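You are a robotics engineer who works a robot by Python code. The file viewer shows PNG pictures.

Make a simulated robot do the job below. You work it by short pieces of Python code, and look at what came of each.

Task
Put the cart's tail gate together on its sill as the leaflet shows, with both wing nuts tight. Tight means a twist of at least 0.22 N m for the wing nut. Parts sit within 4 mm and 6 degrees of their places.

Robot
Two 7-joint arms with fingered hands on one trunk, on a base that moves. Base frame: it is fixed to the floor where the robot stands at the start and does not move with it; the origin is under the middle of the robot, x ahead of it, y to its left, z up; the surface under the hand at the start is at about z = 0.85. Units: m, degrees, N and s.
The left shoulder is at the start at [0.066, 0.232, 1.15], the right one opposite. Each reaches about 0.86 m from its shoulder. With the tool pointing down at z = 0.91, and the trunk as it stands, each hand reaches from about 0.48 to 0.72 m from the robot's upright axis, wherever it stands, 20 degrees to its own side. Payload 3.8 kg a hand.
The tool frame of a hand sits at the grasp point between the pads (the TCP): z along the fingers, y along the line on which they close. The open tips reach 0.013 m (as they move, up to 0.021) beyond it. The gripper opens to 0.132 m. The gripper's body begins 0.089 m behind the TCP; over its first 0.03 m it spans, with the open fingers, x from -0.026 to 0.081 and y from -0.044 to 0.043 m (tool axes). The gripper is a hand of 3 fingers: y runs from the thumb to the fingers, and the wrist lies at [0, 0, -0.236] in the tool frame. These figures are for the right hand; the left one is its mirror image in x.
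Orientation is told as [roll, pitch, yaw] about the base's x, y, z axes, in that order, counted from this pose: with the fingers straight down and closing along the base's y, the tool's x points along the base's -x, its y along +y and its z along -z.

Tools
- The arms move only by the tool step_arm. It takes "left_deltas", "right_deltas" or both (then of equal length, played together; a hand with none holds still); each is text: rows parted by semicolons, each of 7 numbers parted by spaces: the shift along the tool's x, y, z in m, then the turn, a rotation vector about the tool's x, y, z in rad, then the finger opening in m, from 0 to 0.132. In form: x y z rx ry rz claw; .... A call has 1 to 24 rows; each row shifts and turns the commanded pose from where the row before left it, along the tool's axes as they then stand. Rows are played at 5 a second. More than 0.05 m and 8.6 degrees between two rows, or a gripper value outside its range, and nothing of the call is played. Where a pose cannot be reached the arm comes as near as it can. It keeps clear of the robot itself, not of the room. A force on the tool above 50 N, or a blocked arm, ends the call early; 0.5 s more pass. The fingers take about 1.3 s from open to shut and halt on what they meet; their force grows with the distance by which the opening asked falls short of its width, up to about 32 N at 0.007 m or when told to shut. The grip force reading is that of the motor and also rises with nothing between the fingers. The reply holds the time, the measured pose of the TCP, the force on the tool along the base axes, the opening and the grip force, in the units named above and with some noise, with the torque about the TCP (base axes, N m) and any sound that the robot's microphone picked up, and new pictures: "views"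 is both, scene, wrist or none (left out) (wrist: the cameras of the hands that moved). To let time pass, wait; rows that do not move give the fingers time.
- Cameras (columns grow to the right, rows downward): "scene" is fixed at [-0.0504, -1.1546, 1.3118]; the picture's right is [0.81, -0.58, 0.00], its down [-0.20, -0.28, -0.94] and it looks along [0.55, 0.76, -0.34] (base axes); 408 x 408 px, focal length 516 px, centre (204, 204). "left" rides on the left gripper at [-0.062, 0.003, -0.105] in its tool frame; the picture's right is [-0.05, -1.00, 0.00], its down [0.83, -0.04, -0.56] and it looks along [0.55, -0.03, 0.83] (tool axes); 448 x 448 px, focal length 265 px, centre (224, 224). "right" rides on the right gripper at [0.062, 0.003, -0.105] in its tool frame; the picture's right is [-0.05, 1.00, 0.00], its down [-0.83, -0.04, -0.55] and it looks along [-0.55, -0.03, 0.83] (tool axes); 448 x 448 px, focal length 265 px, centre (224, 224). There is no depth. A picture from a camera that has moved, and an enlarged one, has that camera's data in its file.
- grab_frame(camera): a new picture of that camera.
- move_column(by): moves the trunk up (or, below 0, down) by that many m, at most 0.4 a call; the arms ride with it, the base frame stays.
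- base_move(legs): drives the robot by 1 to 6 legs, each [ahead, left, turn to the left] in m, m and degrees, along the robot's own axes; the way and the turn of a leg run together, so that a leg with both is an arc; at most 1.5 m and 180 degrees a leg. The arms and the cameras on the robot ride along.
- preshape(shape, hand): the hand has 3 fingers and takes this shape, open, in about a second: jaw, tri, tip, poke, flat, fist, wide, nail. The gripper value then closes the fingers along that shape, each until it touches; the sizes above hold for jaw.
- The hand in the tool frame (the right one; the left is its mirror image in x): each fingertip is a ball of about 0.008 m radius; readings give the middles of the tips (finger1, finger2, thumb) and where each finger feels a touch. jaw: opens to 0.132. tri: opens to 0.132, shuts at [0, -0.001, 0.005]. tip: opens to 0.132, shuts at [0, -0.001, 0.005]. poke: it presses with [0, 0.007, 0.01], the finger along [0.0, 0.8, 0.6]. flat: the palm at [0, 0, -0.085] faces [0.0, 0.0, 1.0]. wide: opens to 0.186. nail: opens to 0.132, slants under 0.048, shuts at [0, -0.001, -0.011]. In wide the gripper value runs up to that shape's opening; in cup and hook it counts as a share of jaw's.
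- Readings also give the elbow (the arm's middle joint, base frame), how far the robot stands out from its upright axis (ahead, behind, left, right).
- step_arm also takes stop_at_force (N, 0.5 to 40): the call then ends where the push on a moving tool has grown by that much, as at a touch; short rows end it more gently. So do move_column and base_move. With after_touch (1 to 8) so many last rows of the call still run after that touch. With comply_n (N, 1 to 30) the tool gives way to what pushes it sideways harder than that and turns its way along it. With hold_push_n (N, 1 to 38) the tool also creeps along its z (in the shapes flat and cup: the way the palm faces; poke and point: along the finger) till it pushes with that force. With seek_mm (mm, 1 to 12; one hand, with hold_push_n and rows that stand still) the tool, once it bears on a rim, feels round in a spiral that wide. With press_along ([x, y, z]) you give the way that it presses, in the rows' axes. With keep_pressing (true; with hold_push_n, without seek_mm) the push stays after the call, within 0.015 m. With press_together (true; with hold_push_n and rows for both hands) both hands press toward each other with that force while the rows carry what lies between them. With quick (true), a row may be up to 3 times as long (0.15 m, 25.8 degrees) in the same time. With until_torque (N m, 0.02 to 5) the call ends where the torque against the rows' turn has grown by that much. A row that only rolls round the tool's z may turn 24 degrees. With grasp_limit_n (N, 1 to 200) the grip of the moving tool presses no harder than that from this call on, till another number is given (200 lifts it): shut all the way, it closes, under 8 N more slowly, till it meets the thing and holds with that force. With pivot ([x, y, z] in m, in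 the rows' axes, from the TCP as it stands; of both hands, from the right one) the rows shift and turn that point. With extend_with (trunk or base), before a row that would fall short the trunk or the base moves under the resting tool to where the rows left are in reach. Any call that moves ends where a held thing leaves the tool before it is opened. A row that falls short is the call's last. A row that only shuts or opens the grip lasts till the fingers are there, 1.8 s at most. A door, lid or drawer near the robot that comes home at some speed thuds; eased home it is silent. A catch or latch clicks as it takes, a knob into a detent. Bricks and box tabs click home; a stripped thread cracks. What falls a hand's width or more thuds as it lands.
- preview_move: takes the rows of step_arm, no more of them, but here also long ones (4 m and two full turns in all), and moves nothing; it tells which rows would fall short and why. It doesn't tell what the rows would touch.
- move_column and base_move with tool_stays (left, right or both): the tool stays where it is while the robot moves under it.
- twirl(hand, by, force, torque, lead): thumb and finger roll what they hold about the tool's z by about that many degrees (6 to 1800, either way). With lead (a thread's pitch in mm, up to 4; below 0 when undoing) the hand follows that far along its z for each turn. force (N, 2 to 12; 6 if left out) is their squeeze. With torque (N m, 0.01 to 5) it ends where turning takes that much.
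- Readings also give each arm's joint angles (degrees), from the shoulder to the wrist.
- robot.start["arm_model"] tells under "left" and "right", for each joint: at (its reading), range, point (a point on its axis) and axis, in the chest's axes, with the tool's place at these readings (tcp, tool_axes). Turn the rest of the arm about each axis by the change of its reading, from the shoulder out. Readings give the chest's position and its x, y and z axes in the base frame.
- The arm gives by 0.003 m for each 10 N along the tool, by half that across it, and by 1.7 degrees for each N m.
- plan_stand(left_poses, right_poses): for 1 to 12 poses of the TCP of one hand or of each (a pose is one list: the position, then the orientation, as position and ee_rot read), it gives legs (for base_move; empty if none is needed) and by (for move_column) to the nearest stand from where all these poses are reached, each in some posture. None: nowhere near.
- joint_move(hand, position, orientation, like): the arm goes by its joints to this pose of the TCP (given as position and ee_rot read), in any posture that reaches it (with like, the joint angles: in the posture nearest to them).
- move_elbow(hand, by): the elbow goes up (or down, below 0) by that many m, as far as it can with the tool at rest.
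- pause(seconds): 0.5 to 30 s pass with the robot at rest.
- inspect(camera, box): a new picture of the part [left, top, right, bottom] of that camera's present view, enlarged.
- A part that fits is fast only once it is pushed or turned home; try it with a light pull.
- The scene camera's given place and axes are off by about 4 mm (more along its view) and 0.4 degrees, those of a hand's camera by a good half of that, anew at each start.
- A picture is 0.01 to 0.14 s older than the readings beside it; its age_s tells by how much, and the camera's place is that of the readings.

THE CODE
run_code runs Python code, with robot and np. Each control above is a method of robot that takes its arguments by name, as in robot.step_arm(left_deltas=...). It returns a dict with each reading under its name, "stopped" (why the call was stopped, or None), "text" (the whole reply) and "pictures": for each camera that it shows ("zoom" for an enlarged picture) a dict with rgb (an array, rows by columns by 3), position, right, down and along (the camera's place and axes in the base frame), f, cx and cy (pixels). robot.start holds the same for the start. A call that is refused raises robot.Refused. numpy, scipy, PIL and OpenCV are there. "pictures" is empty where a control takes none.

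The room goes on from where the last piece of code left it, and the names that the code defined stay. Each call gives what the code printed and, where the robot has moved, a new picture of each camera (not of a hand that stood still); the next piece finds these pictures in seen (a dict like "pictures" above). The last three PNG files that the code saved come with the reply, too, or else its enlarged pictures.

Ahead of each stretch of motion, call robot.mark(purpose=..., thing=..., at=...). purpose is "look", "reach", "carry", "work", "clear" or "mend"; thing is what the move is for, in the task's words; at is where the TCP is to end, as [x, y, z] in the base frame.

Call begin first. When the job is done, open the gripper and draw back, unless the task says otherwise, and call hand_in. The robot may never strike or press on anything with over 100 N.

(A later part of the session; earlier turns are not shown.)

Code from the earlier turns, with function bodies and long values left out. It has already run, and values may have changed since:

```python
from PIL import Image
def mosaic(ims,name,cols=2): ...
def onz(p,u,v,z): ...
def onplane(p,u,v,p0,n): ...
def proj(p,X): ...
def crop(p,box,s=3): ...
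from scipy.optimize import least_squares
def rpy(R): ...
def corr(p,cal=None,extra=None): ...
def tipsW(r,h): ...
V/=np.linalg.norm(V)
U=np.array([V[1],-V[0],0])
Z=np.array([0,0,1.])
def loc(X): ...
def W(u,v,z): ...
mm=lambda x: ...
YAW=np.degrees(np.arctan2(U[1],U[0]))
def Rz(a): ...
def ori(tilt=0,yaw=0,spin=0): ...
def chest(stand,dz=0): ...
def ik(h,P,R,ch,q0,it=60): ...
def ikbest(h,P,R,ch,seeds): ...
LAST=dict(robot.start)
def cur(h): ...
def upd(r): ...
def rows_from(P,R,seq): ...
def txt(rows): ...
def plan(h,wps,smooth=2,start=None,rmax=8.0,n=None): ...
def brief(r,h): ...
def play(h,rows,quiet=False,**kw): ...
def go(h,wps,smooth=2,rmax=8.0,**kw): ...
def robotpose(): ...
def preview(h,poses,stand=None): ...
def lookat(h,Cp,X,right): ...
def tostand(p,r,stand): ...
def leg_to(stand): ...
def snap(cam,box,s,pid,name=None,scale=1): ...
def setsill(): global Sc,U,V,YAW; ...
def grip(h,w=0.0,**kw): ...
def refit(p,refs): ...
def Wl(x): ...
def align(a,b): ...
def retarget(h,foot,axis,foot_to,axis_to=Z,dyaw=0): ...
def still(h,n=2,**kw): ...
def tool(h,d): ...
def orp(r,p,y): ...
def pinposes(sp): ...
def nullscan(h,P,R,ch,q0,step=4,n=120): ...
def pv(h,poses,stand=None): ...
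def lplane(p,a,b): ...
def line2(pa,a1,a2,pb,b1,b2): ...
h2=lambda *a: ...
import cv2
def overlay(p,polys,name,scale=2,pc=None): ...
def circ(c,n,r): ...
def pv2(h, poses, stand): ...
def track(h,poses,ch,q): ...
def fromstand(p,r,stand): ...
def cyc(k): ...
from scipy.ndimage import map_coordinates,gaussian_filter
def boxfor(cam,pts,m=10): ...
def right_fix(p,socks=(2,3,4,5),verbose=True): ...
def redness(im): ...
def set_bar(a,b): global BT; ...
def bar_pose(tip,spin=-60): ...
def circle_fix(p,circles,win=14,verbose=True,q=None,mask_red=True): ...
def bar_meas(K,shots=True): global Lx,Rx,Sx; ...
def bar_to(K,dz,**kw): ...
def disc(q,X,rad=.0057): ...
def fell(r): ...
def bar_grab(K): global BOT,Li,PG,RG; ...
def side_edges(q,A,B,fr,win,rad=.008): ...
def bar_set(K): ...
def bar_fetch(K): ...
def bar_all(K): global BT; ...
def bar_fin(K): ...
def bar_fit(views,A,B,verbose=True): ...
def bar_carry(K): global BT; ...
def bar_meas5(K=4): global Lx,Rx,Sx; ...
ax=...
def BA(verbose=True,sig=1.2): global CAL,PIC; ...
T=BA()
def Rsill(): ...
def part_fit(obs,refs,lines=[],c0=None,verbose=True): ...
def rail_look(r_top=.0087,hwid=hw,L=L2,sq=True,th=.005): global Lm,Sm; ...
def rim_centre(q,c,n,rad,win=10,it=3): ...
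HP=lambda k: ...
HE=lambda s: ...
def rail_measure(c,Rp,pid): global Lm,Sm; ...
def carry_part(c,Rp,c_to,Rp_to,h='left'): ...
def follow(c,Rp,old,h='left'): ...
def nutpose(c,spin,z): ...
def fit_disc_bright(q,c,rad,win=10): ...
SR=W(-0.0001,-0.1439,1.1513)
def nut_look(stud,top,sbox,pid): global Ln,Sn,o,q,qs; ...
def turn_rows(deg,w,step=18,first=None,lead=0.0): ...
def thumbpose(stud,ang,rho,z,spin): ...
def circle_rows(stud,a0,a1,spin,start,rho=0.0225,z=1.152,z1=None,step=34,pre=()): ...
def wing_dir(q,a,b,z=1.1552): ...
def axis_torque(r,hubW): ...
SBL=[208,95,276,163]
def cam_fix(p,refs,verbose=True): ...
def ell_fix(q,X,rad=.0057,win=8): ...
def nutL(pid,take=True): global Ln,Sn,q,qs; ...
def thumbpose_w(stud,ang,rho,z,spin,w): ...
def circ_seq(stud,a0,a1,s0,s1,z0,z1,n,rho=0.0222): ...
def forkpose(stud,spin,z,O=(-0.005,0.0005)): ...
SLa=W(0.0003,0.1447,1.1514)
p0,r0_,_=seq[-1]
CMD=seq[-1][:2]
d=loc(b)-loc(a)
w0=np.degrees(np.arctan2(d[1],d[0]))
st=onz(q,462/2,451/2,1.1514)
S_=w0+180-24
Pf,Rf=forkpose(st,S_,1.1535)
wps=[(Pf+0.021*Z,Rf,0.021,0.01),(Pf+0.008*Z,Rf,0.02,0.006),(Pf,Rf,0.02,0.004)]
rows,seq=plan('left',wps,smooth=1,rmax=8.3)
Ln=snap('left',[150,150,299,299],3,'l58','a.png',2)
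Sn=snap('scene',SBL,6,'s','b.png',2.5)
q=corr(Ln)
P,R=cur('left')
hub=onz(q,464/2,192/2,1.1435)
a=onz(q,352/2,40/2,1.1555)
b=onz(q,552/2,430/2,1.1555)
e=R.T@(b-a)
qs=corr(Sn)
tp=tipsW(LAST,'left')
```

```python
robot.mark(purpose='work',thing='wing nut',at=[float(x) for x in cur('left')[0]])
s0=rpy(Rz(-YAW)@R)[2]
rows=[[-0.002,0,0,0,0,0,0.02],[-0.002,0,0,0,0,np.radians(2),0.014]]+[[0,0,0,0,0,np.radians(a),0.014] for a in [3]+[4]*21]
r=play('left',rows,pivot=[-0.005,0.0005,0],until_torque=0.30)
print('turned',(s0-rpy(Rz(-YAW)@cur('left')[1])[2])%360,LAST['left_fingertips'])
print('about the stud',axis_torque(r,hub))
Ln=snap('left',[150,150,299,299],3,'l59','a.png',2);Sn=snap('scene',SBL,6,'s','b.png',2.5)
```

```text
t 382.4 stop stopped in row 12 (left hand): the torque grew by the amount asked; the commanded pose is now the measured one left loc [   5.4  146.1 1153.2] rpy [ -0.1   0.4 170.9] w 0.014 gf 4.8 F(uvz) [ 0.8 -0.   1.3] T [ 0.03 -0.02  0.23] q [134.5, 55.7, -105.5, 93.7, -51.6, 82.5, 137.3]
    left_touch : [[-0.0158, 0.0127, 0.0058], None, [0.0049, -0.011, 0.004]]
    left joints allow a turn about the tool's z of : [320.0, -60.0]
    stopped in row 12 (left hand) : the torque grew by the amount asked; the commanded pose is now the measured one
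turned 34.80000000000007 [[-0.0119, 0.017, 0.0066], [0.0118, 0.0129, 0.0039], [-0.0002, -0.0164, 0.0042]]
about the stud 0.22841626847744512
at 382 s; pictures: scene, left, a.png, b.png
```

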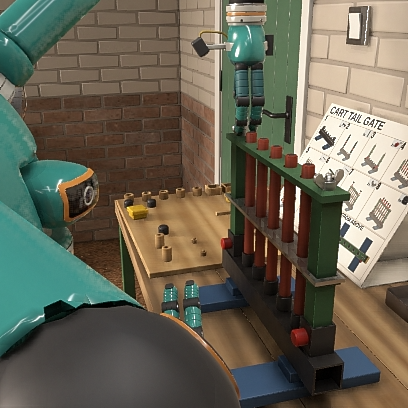

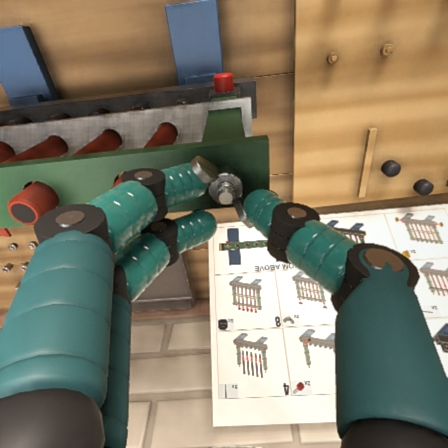

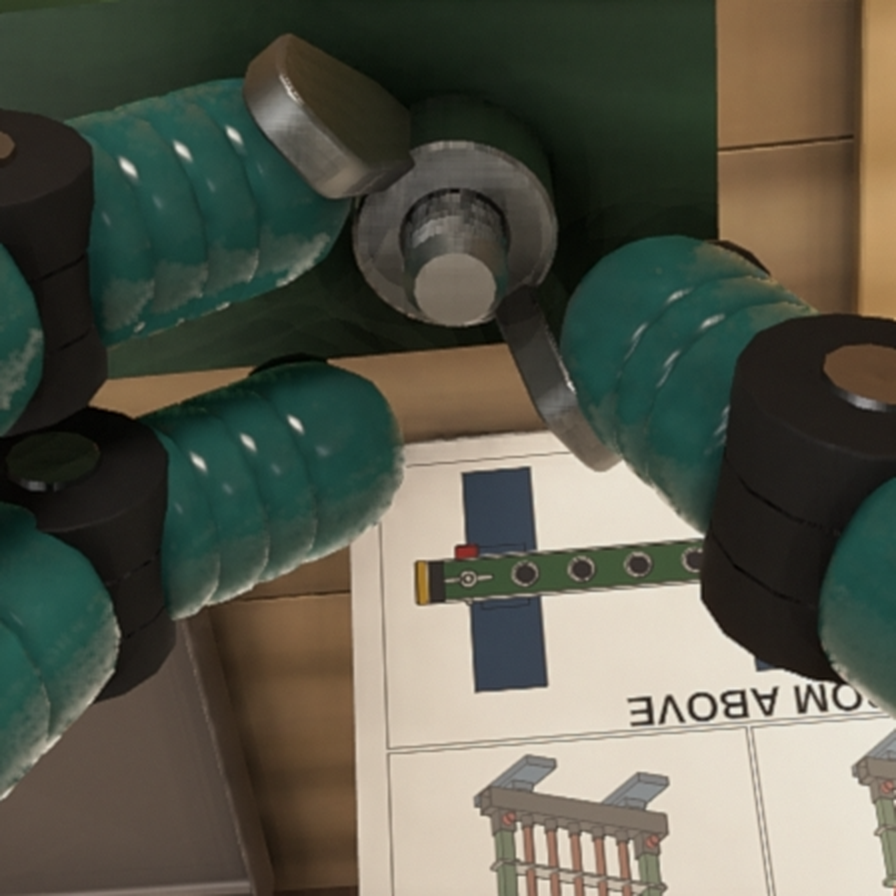

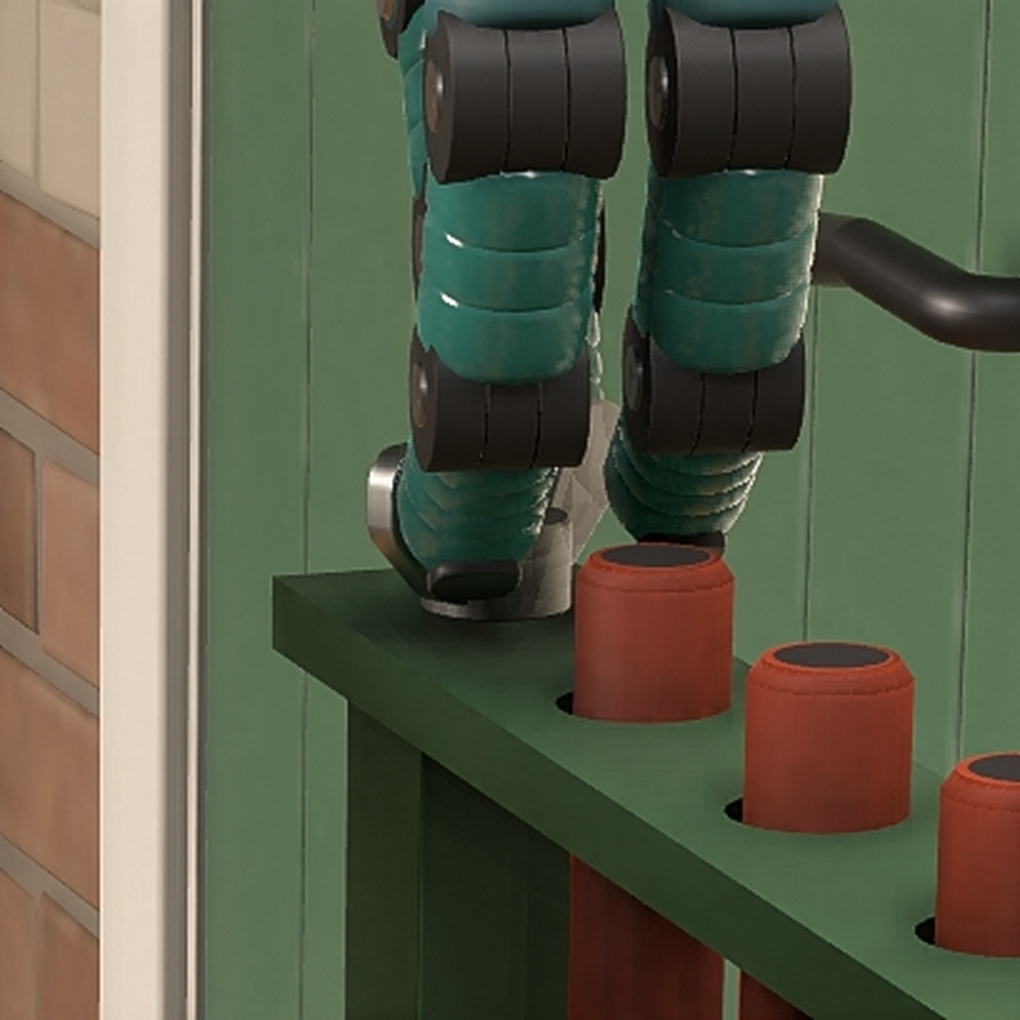

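```python
r=play('left',[[0,0,0,0,0,np.radians(2.4),0.014]]*3+[[0,0,0,0,0,0,0.014]],pivot=[-0.005,0.001,0])
print('about the stud',axis_torque(r,hub),LAST['left_fingertips'])
Ln=snap('left',[150,150,299,299],3,'l60','a.png',2)
```

```text
t 383.7 stop None left loc [   5.   144.7 1152.7] rpy [ -0.1   0.5 163.8] w 0.0152 gf 8.1 F(uvz) [ 0.2  0.8 -0.6] T [-0.01 -0.01  0.3 ] q [133.6, 55.8, -104.1, 93.8, -52.4, 83.0, 131.0]
    left_touch : [[-0.0141, 0.0153, 0.0054], None, [0.0049, -0.0123, 0.0039]]
    left joints allow a turn about the tool's z of : [310.0, -60.0]
about the stud 0.3051362303163969 [[-0.0124, 0.0175, 0.0058], [0.0124, 0.0102, 0.0032], [0.0, -0.0164, 0.003]]
at 384 s; pictures: scene, left, a.png
```

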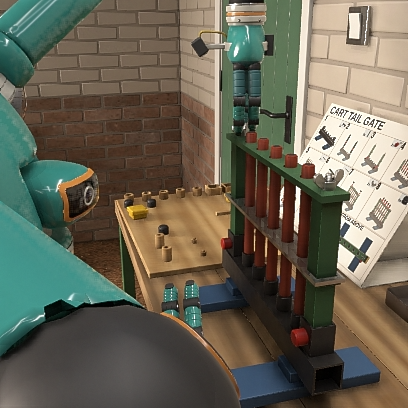

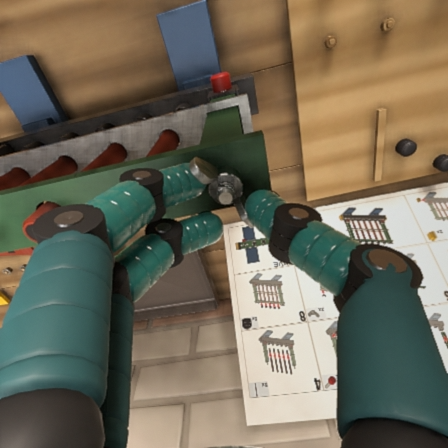

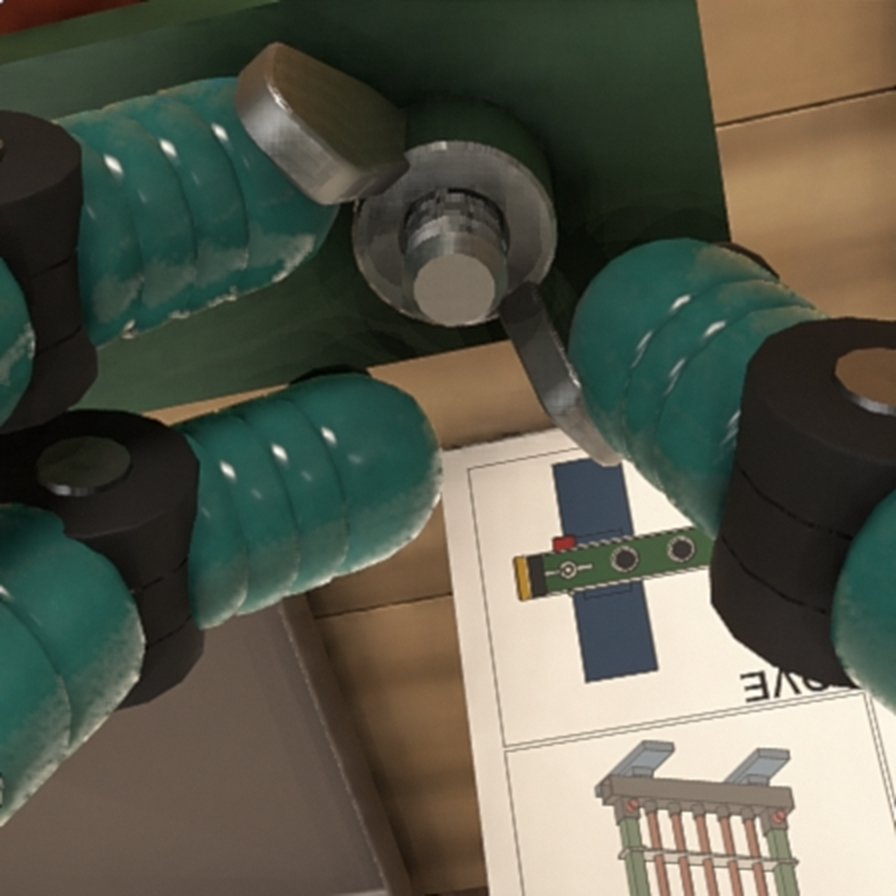

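```python
r=play('left',[[0,0,0,0,0,np.radians(2.2),0.014]]*2+[[0,0,0,0,0,0,0.014]],pivot=[-0.005,0.001,0])
print('about the stud',axis_torque(r,hub),LAST['left_fingertips'])
Ln=snap('left',[150,150,299,299],3,'l61','a.png',2)
Sy3=snap('scene',[0,0,408,408],3,'s','b.png',1)
```

```text
t 384.8 stop None left loc [   4.6  144.7 1152.6] rpy [  0.    0.5 159.6] w 0.0163 gf 8.8 F(uvz) [ 0.6 -0.4  0. ] T [-0.07  0.03  0.4 ] q [133.0, 56.1, -103.2, 94.0, -52.9, 83.3, 127.0]
    left_touch : [[-0.0152, 0.0156, 0.0061], None, [0.005, -0.0117, 0.0042]]
    left joints allow a turn about the tool's z of : [310.0, -70.0]
about the stud 0.39729963534687357 [[-0.0117, 0.0195, 0.0062], [0.0124, 0.0102, 0.0032], [-0.0002, -0.0163, 0.0041]]
at 385 s; pictures: scene, left, a.png, b.png
```

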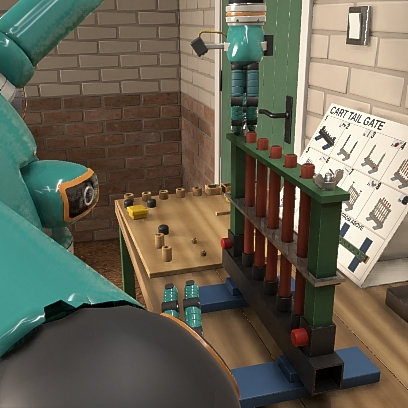

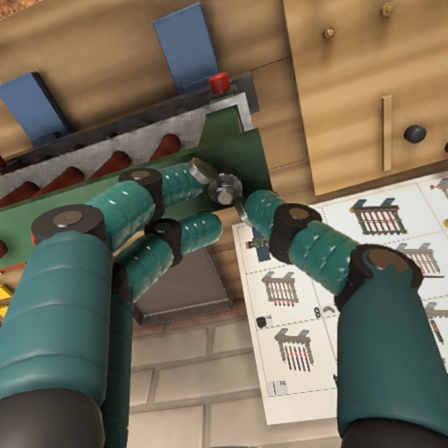

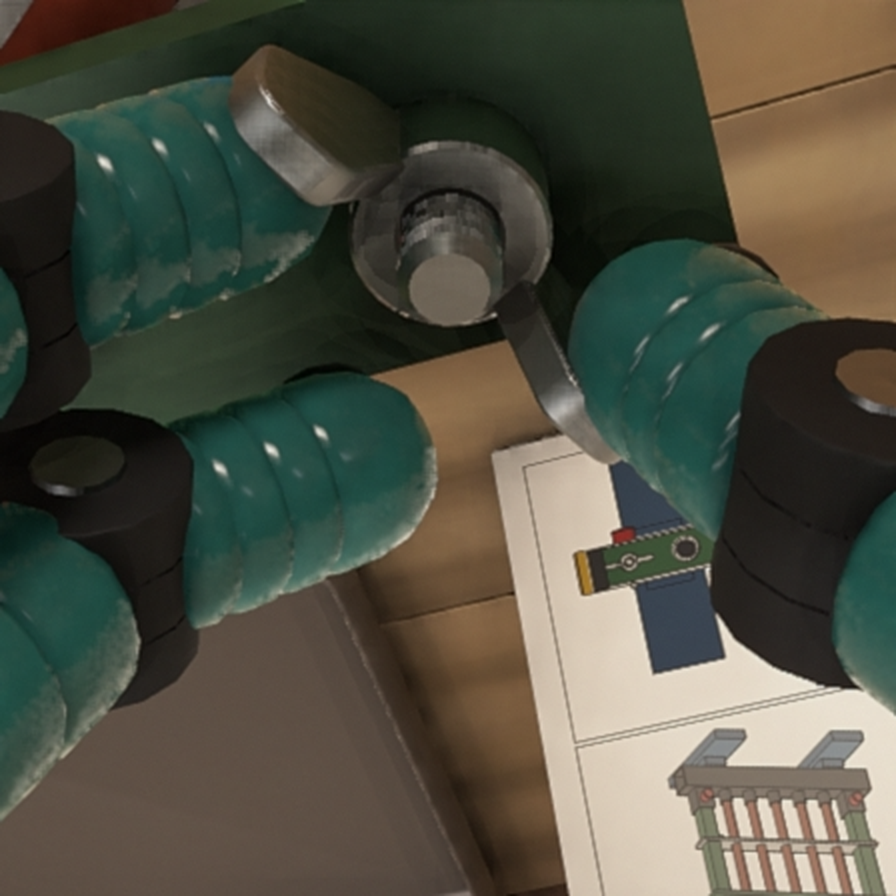

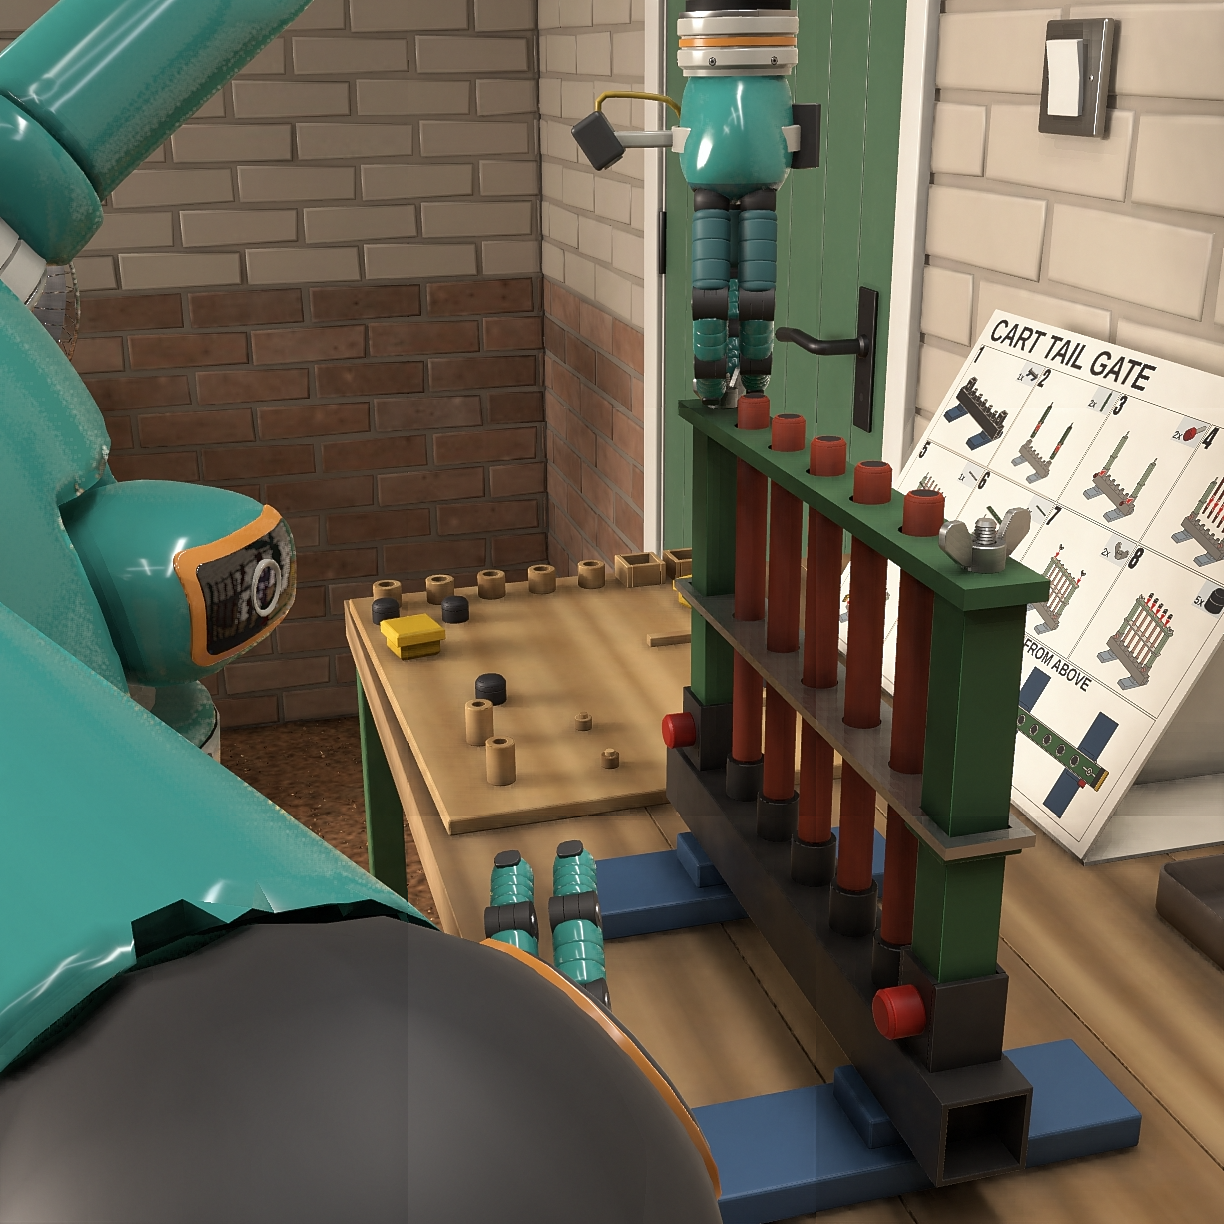

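```python
CAPR=[(.011,0),(.011,.011),(.0107,.014),(.0093,.0165),(.006,.018),(.001,.0186)]
def cap_pts(c,ax=Z): return np.array([x for r_,z in CAPR for x in circ(c+z*np.array(ax),ax,r_)[:-1:2]])
def hull(q,pts): return cv2.convexHull(np.array([proj(q,x) for x in pts],np.float32))
def hull_c(h): m=cv2.moments(h);return np.array([m['m10'],m['m01']])/m['m00'],m['m00']
def find_cap(p,c0,name=None,sc=2):
    q=corr(p);im=q['rgb'].astype(int);m=((im.max(2)<120)&(im[...,0]-im[...,2]<14)&(im[...,1]-im[...,0]<8)).astype(np.uint8)
    m=cv2.morphologyEx(m,cv2.MORPH_CLOSE,np.ones((3,3),np.uint8));m=cv2.morphologyEx(m,cv2.MORPH_OPEN,np.ones((3,3),np.uint8))
    n,lab,st,cen=cv2.connectedComponentsWithStats(m);c=np.array(c0,float);pc,ar=hull_c(hull(q,cap_pts(c)))
    i=min([k for k in range(1,n) if st[k,4]>.4*ar],key=lambda k:np.linalg.norm(cen[k]-pc))
    h=cv2.convexHull(np.argwhere(lab==i)[:,::-1].astype(np.float32)+.5);oc,oa=hull_c(h)
    for _ in range(4):
        pc,ar=hull_c(hull(q,cap_pts(c)));c+=onz(q,*oc,c[2]+.009)-onz(q,*pc,c[2]+.009)
    print('cap',mm(loc(c)),'area ratio',round(oa/ar,2))
    if name: overlay(p,[(circ(c+z*Z,Z,r_),(255,255,0)) for r_,z in CAPR[:2]+CAPR[3:4]],name,sc,q)
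    return c,oa/ar
ZT=0.8618
CAPS=[W(-0.083,0.414,ZT),W(-0.082,0.590,ZT),W(-0.135,0.605,ZT),W(0.1266,0.386,ZT),W(0.164,0.444,ZT)]
CY=0.001
def cappose(c,z,spin=90):
    R=ori(0,0,spin);return np.array([c[0],c[1],z])-R[:,1]*CY,R
P,R=cur('left')
robot.mark(purpose='clear',thing='wing nut',at=[float(x) for x in P+0.03*Z])
r=play('left',[[0,0,0,0,0,np.radians(-7),0.021],[0,0,-0.003,0,0,np.radians(-2),0.022],[0,0,-0.012,0,0,0,0.026],[0,0,-0.015,0,0,0,0.03]],pivot=[-0.005,0.001,0])
Ph,Rh=cappose(CAPS[0],0.912)
robot.mark(purpose='reach',thing='cap',at=[float(x) for x in cappose(CAPS[0],0.877)[0]])
wps=[(W(-0.02,0.23,1.185),ori(0,0,145),0.04,0.03),(W(-0.075,0.39,0.99),ori(0,0,95),0.04,0.04),(Ph,Rh,0.04,0.02)]
rows,seq=plan('left',wps,smooth=2,rmax=8.3);print(len(rows),pv('left',[(p,r_) for p,r_,w in seq[::2]]+[(Ph,Rh)]))
r=play('left',rows)
Lc_=snap('left',[150,100,299,249],3,'l62');c,ar=find_cap(Lc_,CAPS[0],'a.png')
Sy3=snap('scene',[218,105,354,241],6,'s','b.png')
```

```text
t 386.0 stop None left loc [   3.6  145.6 1184.7] rpy [  0.2   0.2 167.5] w 0.0301 gf 0.0 F(uvz) [-0.8  0.4  0.8] T [ 0.02  0.02 -0.01] q [135.7, 55.6, -103.2, 90.1, -50.2, 87.3, 133.0]
    left joints allow a turn about the tool's z of : [320.0, -60.0]
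16 every row is in reach
t 389.6 stop None left loc [-82.  414.3 911.7] rpy [-0.2 -0.1 90.4] w 0.0402 gf 0.2 F(uvz) [-1.3 -0.7  1.1] T [-0.   -0.02 -0.04] q [105.1, 96.2, -116.6, 120.9, -85.4, 61.3, 41.5]
    left joints allow a turn about the tool's z of : [210.0, -130.0]
cap [-81.6 413.  861.8] area ratio 1.05
at 390 s; pictures: scene, left, a.png, b.png
```

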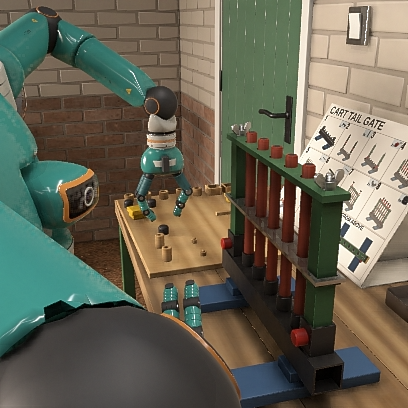

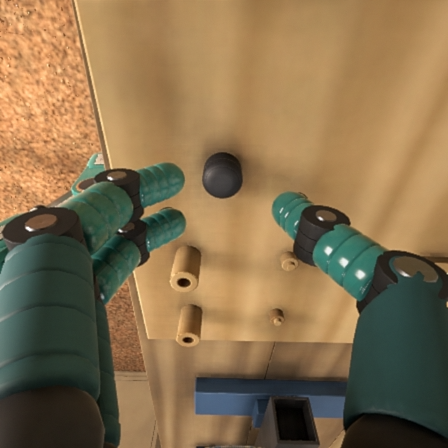

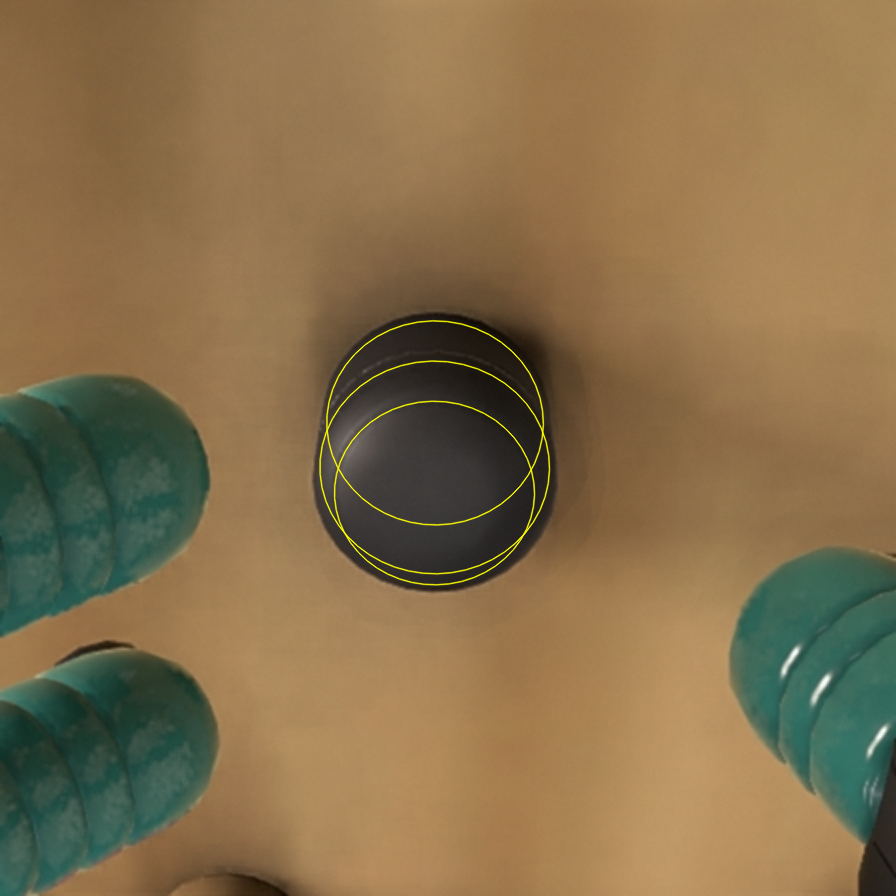

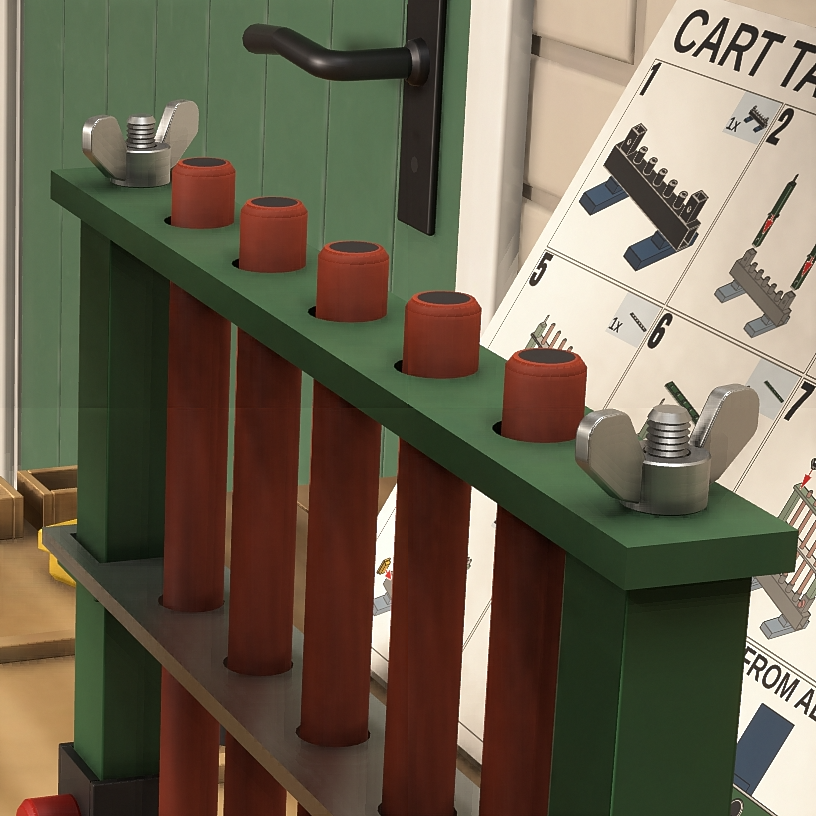

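```python
CAPR=[(r_*1.045,z) for r_,z in CAPR]
def pick_cap(c,spin=90,z=0.8772):
    Pg,Rg=cappose(c,z,spin)
    r=go('left',[(Pg+0.010*Z,Rg,0.038,0.008),(Pg,Rg,0.036,0.004)],smooth=1,stop_at_force=2.5)
    r=grip('left',0.0,grasp_limit_n=20)
    print(LAST['left_fingertips']);return r
r=pick_cap(c)
Lc_=snap('left',[150,150,299,299],3,'l63','a.png',2);Sw=snap('scene',[128,195,196,263],6,'s','b.png',2.5)
```

```text
t 391.7 stop None left loc [-79.4 414.3 875.9] rpy [-0.2  0.1 89.9] w 0.0364 gf 0.1 F(uvz) [ 1.5 -0.3  0.1] T [ 0.01 -0.01  0.01] q [100.3, 92.8, -117.5, 119.3, -88.6, 56.1, 42.9]
    left joints allow a turn about the tool's z of : [210.0, -130.0]
t 393.4 stop None left loc [-79.4 414.4 876.2] rpy [-0.2  0.1 89.9] w 0.0152 gf 20.2 F(uvz) [ 0.4 -1.1 -0.7] T [ 0.01  0.01 -0.02] q [100.3, 92.8, -117.5, 119.3, -88.7, 56.1, 42.9]
    left_mean force : [-0.2, -0.04, 0.32]
    left_touch : [[-0.0069, 0.0097, 0.0034], [0.008, 0.0131, 0.0038], [0.0007, -0.008, 0.0017]]
    right_mean force : [0.17, 0.32, 0.07]
    left joints allow a turn about the tool's z of : [210.0, -130.0]
[[-0.0129, 0.0116, 0.0037], [0.0119, 0.0163, 0.0058], [0.0001, -0.0143, 0.0029]]
at 393 s; pictures: scene, left, a.png, b.png
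```

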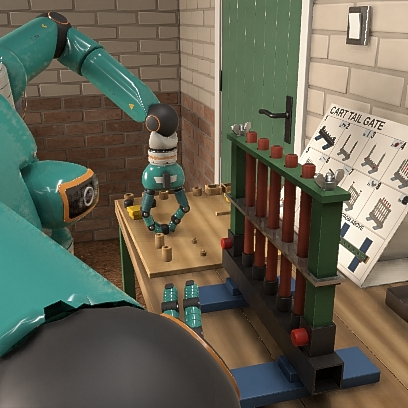

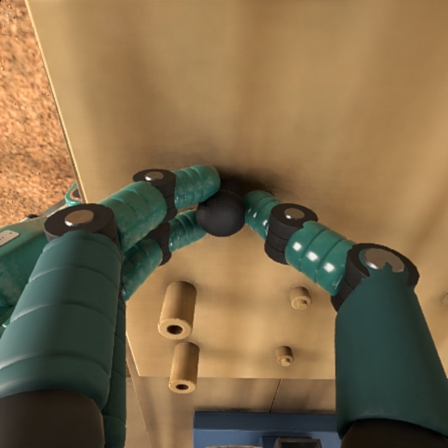

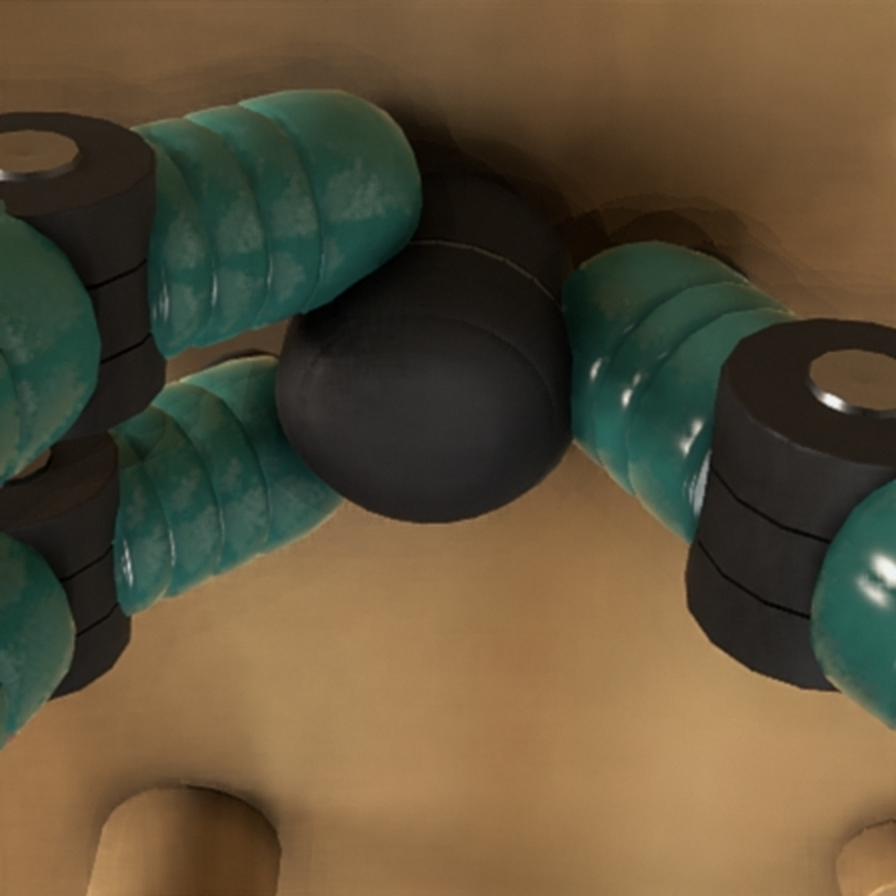

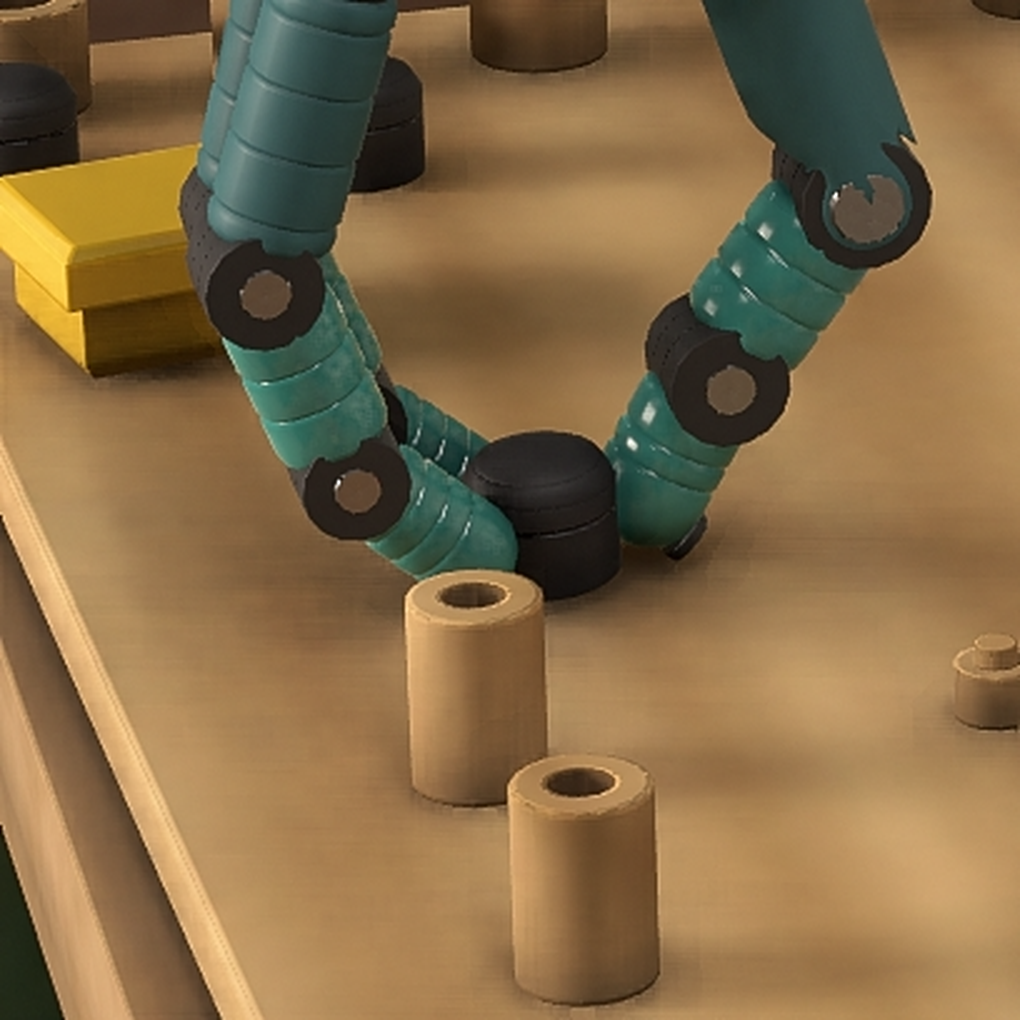

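```python
def carry_cap(i,spin=90,zh=1.178,via=None):
    top=T['top%d'%i];Ph,Rh=cappose(top,zh,spin);P,R=cur('left');p=loc(P)
    robot.mark(purpose='carry',thing='cap',at=[float(x) for x in cappose(top,1.151,spin)[0]])
    v0=max(0.225,0.225);wps=[(P+0.035*Z,R,0.0,0.012),(W(p[0]*0.75,p[1]*0.6+v0*0.4,1.08),Rh,0.0,0.04),(W(p[0]*0.3,v0,1.19),Rh,0.0,0.04),(Ph+0.012*Z+0.02*V,Rh,0.0,0.04),(Ph,Rh,0.0,0.011)]
    rows,seq=plan('left',wps,smooth=2)
    lo=min([loc(p_)[2] for p_,_,_ in seq if loc(p_)[1]<0.215 and loc(p_)[1]>loc(top)[1]+0.01]+[9]);print(len(rows),'lowest over gate',round(lo,4),pv('left',[(p,r_) for p,r_,w in seq[::2]]+[(Ph,Rh)]))
    return play('left',rows)
r=carry_cap(5);print(LAST['left_fingertips'])
def sbox(i):
    uv=proj(qsc,T['top%d'%i]+0.008*Z);return [int(uv[0]-34),int(uv[1]-34),int(uv[0]+34),int(uv[1]+34)]
p_=robot.grab_frame(camera='scene')['pictures']['scene'];p_['cam']='scene';qsc=corr(p_)
Ln=snap('left',[150,30,299,328],3,'l64','a.png',1.5);Sn=snap('scene',sbox(5),6,'s','b.png',2.5)
```

```text
24 lowest over gate 1.1878 every row is in reach
t 398.7 stop None left loc [   0.8  -97.1 1176. ] rpy [ 0.1 -0.4 89.9] w 0.0159 gf 20.3 F(uvz) [ 0.  -0.3 -1. ] T [ 0.01 -0.06  0.02] q [134.2, 14.3, -92.5, 50.0, -49.9, 94.8, 62.8]
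    left_touch : [[-0.0071, 0.0099, 0.0031], [0.0069, 0.0125, 0.0034], [0.0008, -0.0088, 0.0021]]
    left joints allow a turn about the tool's z of : [240.0, -130.0]
[[-0.0129, 0.0116, 0.0037], [0.0124, 0.0158, 0.0043], [0.0001, -0.0143, 0.0029]]
at 399 s; pictures: scene, left, a.png, b.png
```

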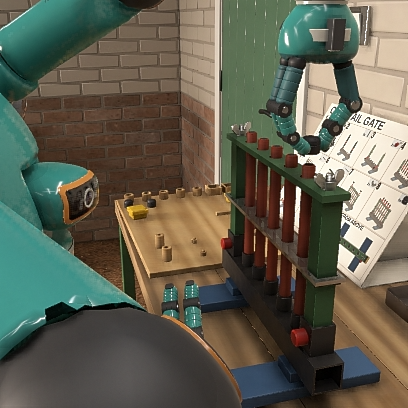

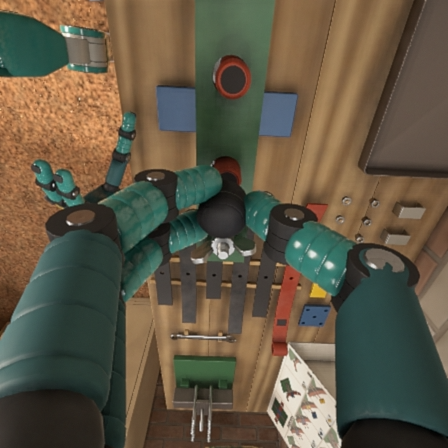

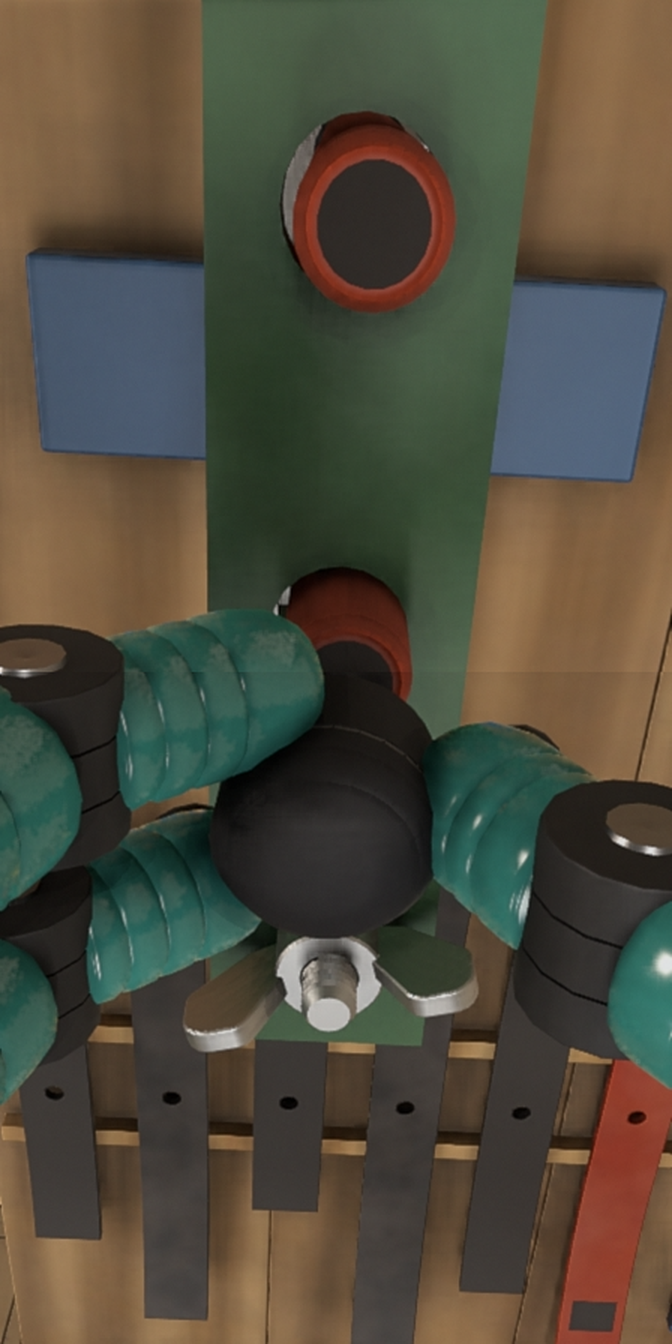

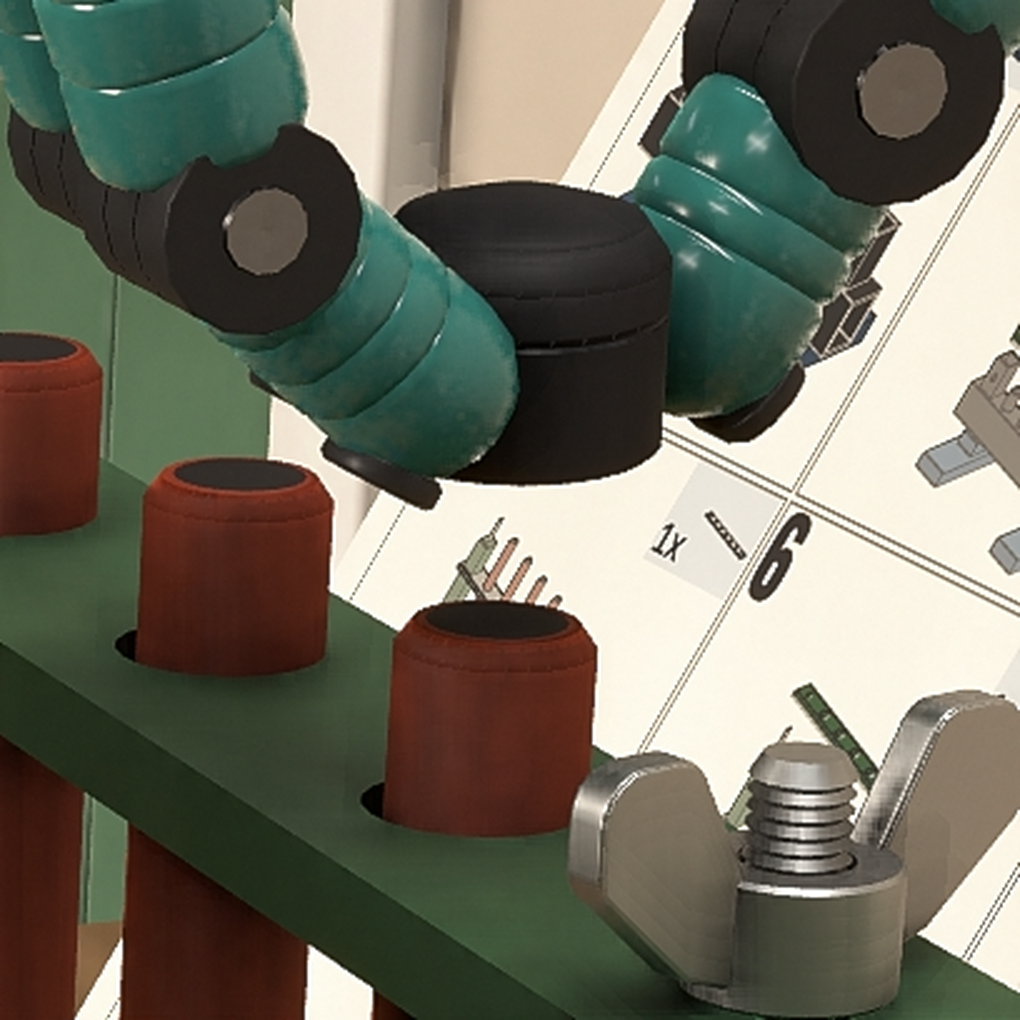

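```python
CAPR=[(.0113,0),(.0113,.0107),(.0111,.0150),(.0095,.0177),(.005,.0192),(.0005,.0196)]
def cap_pts2(c,ax,sr=1,sh=1): return np.array([x for r_,z in CAPR for x in circ(c+z*sh*np.array(ax),ax,r_*sr)[:-1]])
def projN(p,X):
    d=np.array(X)-p['position'];z=d@p['along'];return np.stack([p['cx']+p['f']*(d@p['right'])/z,p['cy']+p['f']*(d@p['down'])/z],1)
def outline(q,pts,n=90):
    h=cv2.convexHull(projN(q,pts).astype(np.float32))[:,0].astype(float);h=np.vstack([h,h[:1]]);L=np.r_[0,np.cumsum(np.linalg.norm(np.diff(h,axis=0),axis=1))]
    f=lambda t:np.stack([np.interp(t%L[-1],L,h[:,i]) for i in (0,1)],1);t=np.linspace(0,L[-1],n,endpoint=False);P_=f(t);tg=f(t+2)-f(t-2);N=np.stack([tg[:,1],-tg[:,0]],1);N/=np.linalg.norm(N,axis=1)[:,None]
    N*=np.sign(((P_-P_.mean(0))*N).sum(1))[:,None];return P_,N
def cap_edges(q,pts,w):
    im=np.stack([gaussian_filter(q['rgb'][...,k].astype(float),0.7) for k in range(3)],-1);P_,N=outline(q,pts);out=[]
    for p,n in zip(P_,N):
        s=np.arange(-w-2,w+3,.25);uv=p+s[:,None]*n
        if uv.min()<1 or uv[:,0].max()>im.shape[1]-2 or uv[:,1].max()>im.shape[0]-2: continue
        pr=np.stack([map_coordinates(im[...,k],[uv[:,1]-.5,uv[:,0]-.5],order=1) for k in range(3)],-1)
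        ch=np.hypot(pr[:,1]-pr[:,0]+1,pr[:,2]-pr[:,1]-1)+np.clip(pr.max(1)-70,0,None)*.5
        if ch[:6].max()>9: continue
        js=np.where(ch>12)[0]
        if len(js)==0 or js[0]>len(s)-10: continue
        j=js[0];o=pr[j+8];
        if o[2]-o[0]>8 and o[1]-o[0]>15: continue
        dist=np.linalg.norm(pr-pr[max(0,j-8)],axis=1);k=np.argmax(dist[max(0,j-8):j+9]>.5*dist[j+8])+max(0,j-8)
        out.append(uv[k])
    return np.array(out)
def cap_fit(qs_,c,ax,shape=False,wins=(14,7,4,3),prior_ax=None):
    x=np.zeros(7);un=lambda x:(c+x[:3],(lambda a:a/np.linalg.norm(a))(ax+x[3]*U+x[4]*V),1+x[5],1+x[6])
    for w in wins:
        E=[cap_edges(q,cap_pts2(*un(x)),w) for q in qs_]
        def res(x):
            pts=cap_pts2(*un(x));r=[]
            for q,e in zip(qs_,E):
                h=cv2.convexHull(projN(q,pts).astype(np.float32),returnPoints=False)[:,0];H=projN(q,pts)[h];d=np.roll(H,-1,0)-H;n=np.stack([d[:,1],-d[:,0]],1);ln=np.linalg.norm(n,axis=1);k=ln>1e-3;n=n[k]/ln[k,None];H=H[k];n*=np.sign(((H-H.mean(0))*n).sum(1))[:,None]
                if len(e): r+=list(((e[:,None]-H[None])*n[None]).sum(2).max(1))
            return np.array(r+list(x[:3]/.004)+list(x[3:5]/.05)+list(x[5:]/(.03 if shape else .001)))
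        s=least_squares(res,x,x_scale=[.001]*3+[.02]*4,loss='soft_l1',f_scale=.7,diff_step=None);x=s.x
    c2,a2,sr,sh=un(x);print('cap foot',mm(loc(c2)),'tilt(u,v)',np.round(np.degrees([a2@U,a2@V]),1),'scale',round(sr,3),round(sh,3),'n',[len(e) for e in E],'rms',round(np.sqrt(np.median(s.fun**2)),2))
    return c2,a2,sr,sh,E
def cap_draw(ps,qs_,c,ax,E,i,sr=1,sh=1):
    ims=[]
    for p,q,e,sc in zip(ps,qs_,E,(2.5,2.5)):
        im=overlay(p,[(circ(c+z*sh*ax,ax,r_*sr),(255,255,0)) for r_,z in CAPR[:2]]+[(circ(T['top%d'%k],Z,.0057),(0,255,255)) for k in range(1,6)]+[(circ(c,ax,.0083),(255,0,255))],'t.png',sc,q)
        for u_,v_ in e: cv2.circle(im,(int(u_*sc),int(v_*sc)),2,(255,0,0),-1)
        cc=(proj(q,c+.004*Z)*sc).astype(int);y0=max(0,min(cc[1]-400,im.shape[0]-800));x0=max(0,min(cc[0]-400,im.shape[1]-800));ims.append(im[y0:y0+800,x0:x0+800])
    mosaic(ims,'a.png')
def bar_px(q,X):
    d=disc(dict(q),X)
    if d is None: return None
    q2=dict(q);sh=d[1]-proj(q,X);q2['cx']+=sh[0];q2['cy']+=sh[1];e=ell_fix(q2,X,win=5);return e
qs=corr(Sn);q0=corr(Ln)
for k in (4,5):
    e=ell_fix(qs,T['top%d'%k]);print(k,e-proj(qs,T['top%d'%k]))
    d=onz(qs,*e,T['top%d'%k][2])-T['top%d'%k];lat=qs['right']-Z*(qs['right']@Z);lat/=np.linalg.norm(lat);print(mm(d@lat))
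e4=bar_px(q0,T['top4']);print(e4,proj(q0,T['top4']))
q=cam_fix(Ln,[(T['top4'],*e4),(SR+0.0003*U,328/1.5,1013/1.5)])
P,R=cur('left');c0=P+R@np.array([0.001,0.001,0.0145])
cf,ax,sr,sh,E=cap_fit([q,qs],c0,Z,True);cap_draw([Ln,Sn],[q,qs],cf,ax,E,5,sr,sh)
```

```text
4 [-2.3747  0.8658]
-0.6
Traceback (most recent call last):
  File "code184", line 50, in <module>
    e=ell_fix(qs,T['top%d'%k]);print(k,e-proj(qs,T['top%d'%k]))
                                       ~^~~~~~~~~~~~~~~~~~~~~~
TypeError: unsupported operand type(s) for -: 'NoneType' and 'float'
at 399 s; pictures: none, as the robot has not moved
```

```python
def bar_lat(qs,X,zs=(1.137,1.139,1.141,1.143)):
    red=gaussian_filter(redness(qs['rgb']),.8);d=X-qs['position'];lat=np.cross(d,Z);lat/=np.linalg.norm(lat);out=[]
    for z in zs:
        ee=[]
        for sg in (-1,1):
            s=np.arange(-.003,.003,.00004);pts=np.array([X[0],X[1],z])+(sg*.008+s)[:,None]*lat;uv=projN(qs,pts)
            if uv.min()<1 or uv[:,0].max()>red.shape[1]-2 or uv[:,1].max()>red.shape[0]-2: break
            gr=-sg*np.gradient(map_coordinates(red,[uv[:,1]-.5,uv[:,0]-.5],order=1));j=np.argmax(gr);w=np.clip(gr[max(0,j-8):j+9],0,None)**2;ee.append((s[max(0,j-8):j+9]*w).sum()/w.sum())
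        if len(ee)==2 and abs(ee[1]-ee[0])<.0009: out.append(np.mean(ee))
    return (np.median(out) if out else None),lat
qa=corr(Sy3)
T0={k:v.copy() for k,v in T.items()}
for k in range(1,6):
    m_,lat=bar_lat(qa,T['top%d'%k]);print(k,None if m_ is None else mm(m_))
    if m_ is not None: T['top%d'%k]=T['top%d'%k]+U*m_/(lat@U)
print([mm(loc(T['top%d'%k])) for k in range(1,6)])
e4=bar_px(q0,T['top4']);print(e4,proj(q0,T['top4']))
SRn=onplane(qs,802/2.5,757/2.5,SR,V);print(mm(loc(SRn)))
q=cam_fix(Ln,[(T['top4'],*e4),(SRn,328/1.5,1013/1.5)])
P,R=cur('left');c0=P+R@np.array([0.001,0.001,0.0145])
cf,ax,sr,sh,E=cap_fit([q,qs],c0,Z,True);cap_draw([Ln,Sn],[q,qs],cf,ax,E,5,sr,sh)
```

```text
1 -0.2
2 -0.0
3 -0.3
4 -0.5
5 -0.6
[array([  -0.2,   97.5, 1148.8]), array([   0. ,   50.1, 1148.9]), array([  -0. ,    1.5, 1148.8]), array([  -0.1,  -46.8, 1148.8]), array([  -0.3,  -95.5, 1148.8])]
None [234.4953 153.8262]
[   0.1 -143.9 1151.3]
Traceback (most recent call last):
  File "code185", line 19, in <module>
    q=cam_fix(Ln,[(T['top4'],*e4),(SRn,328/1.5,1013/1.5)])
                  ^^^^^^^^^^^^^^^
TypeError: Value after * must be an iterable, not NoneType
at 399 s; pictures: none, as the robot has not moved
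```

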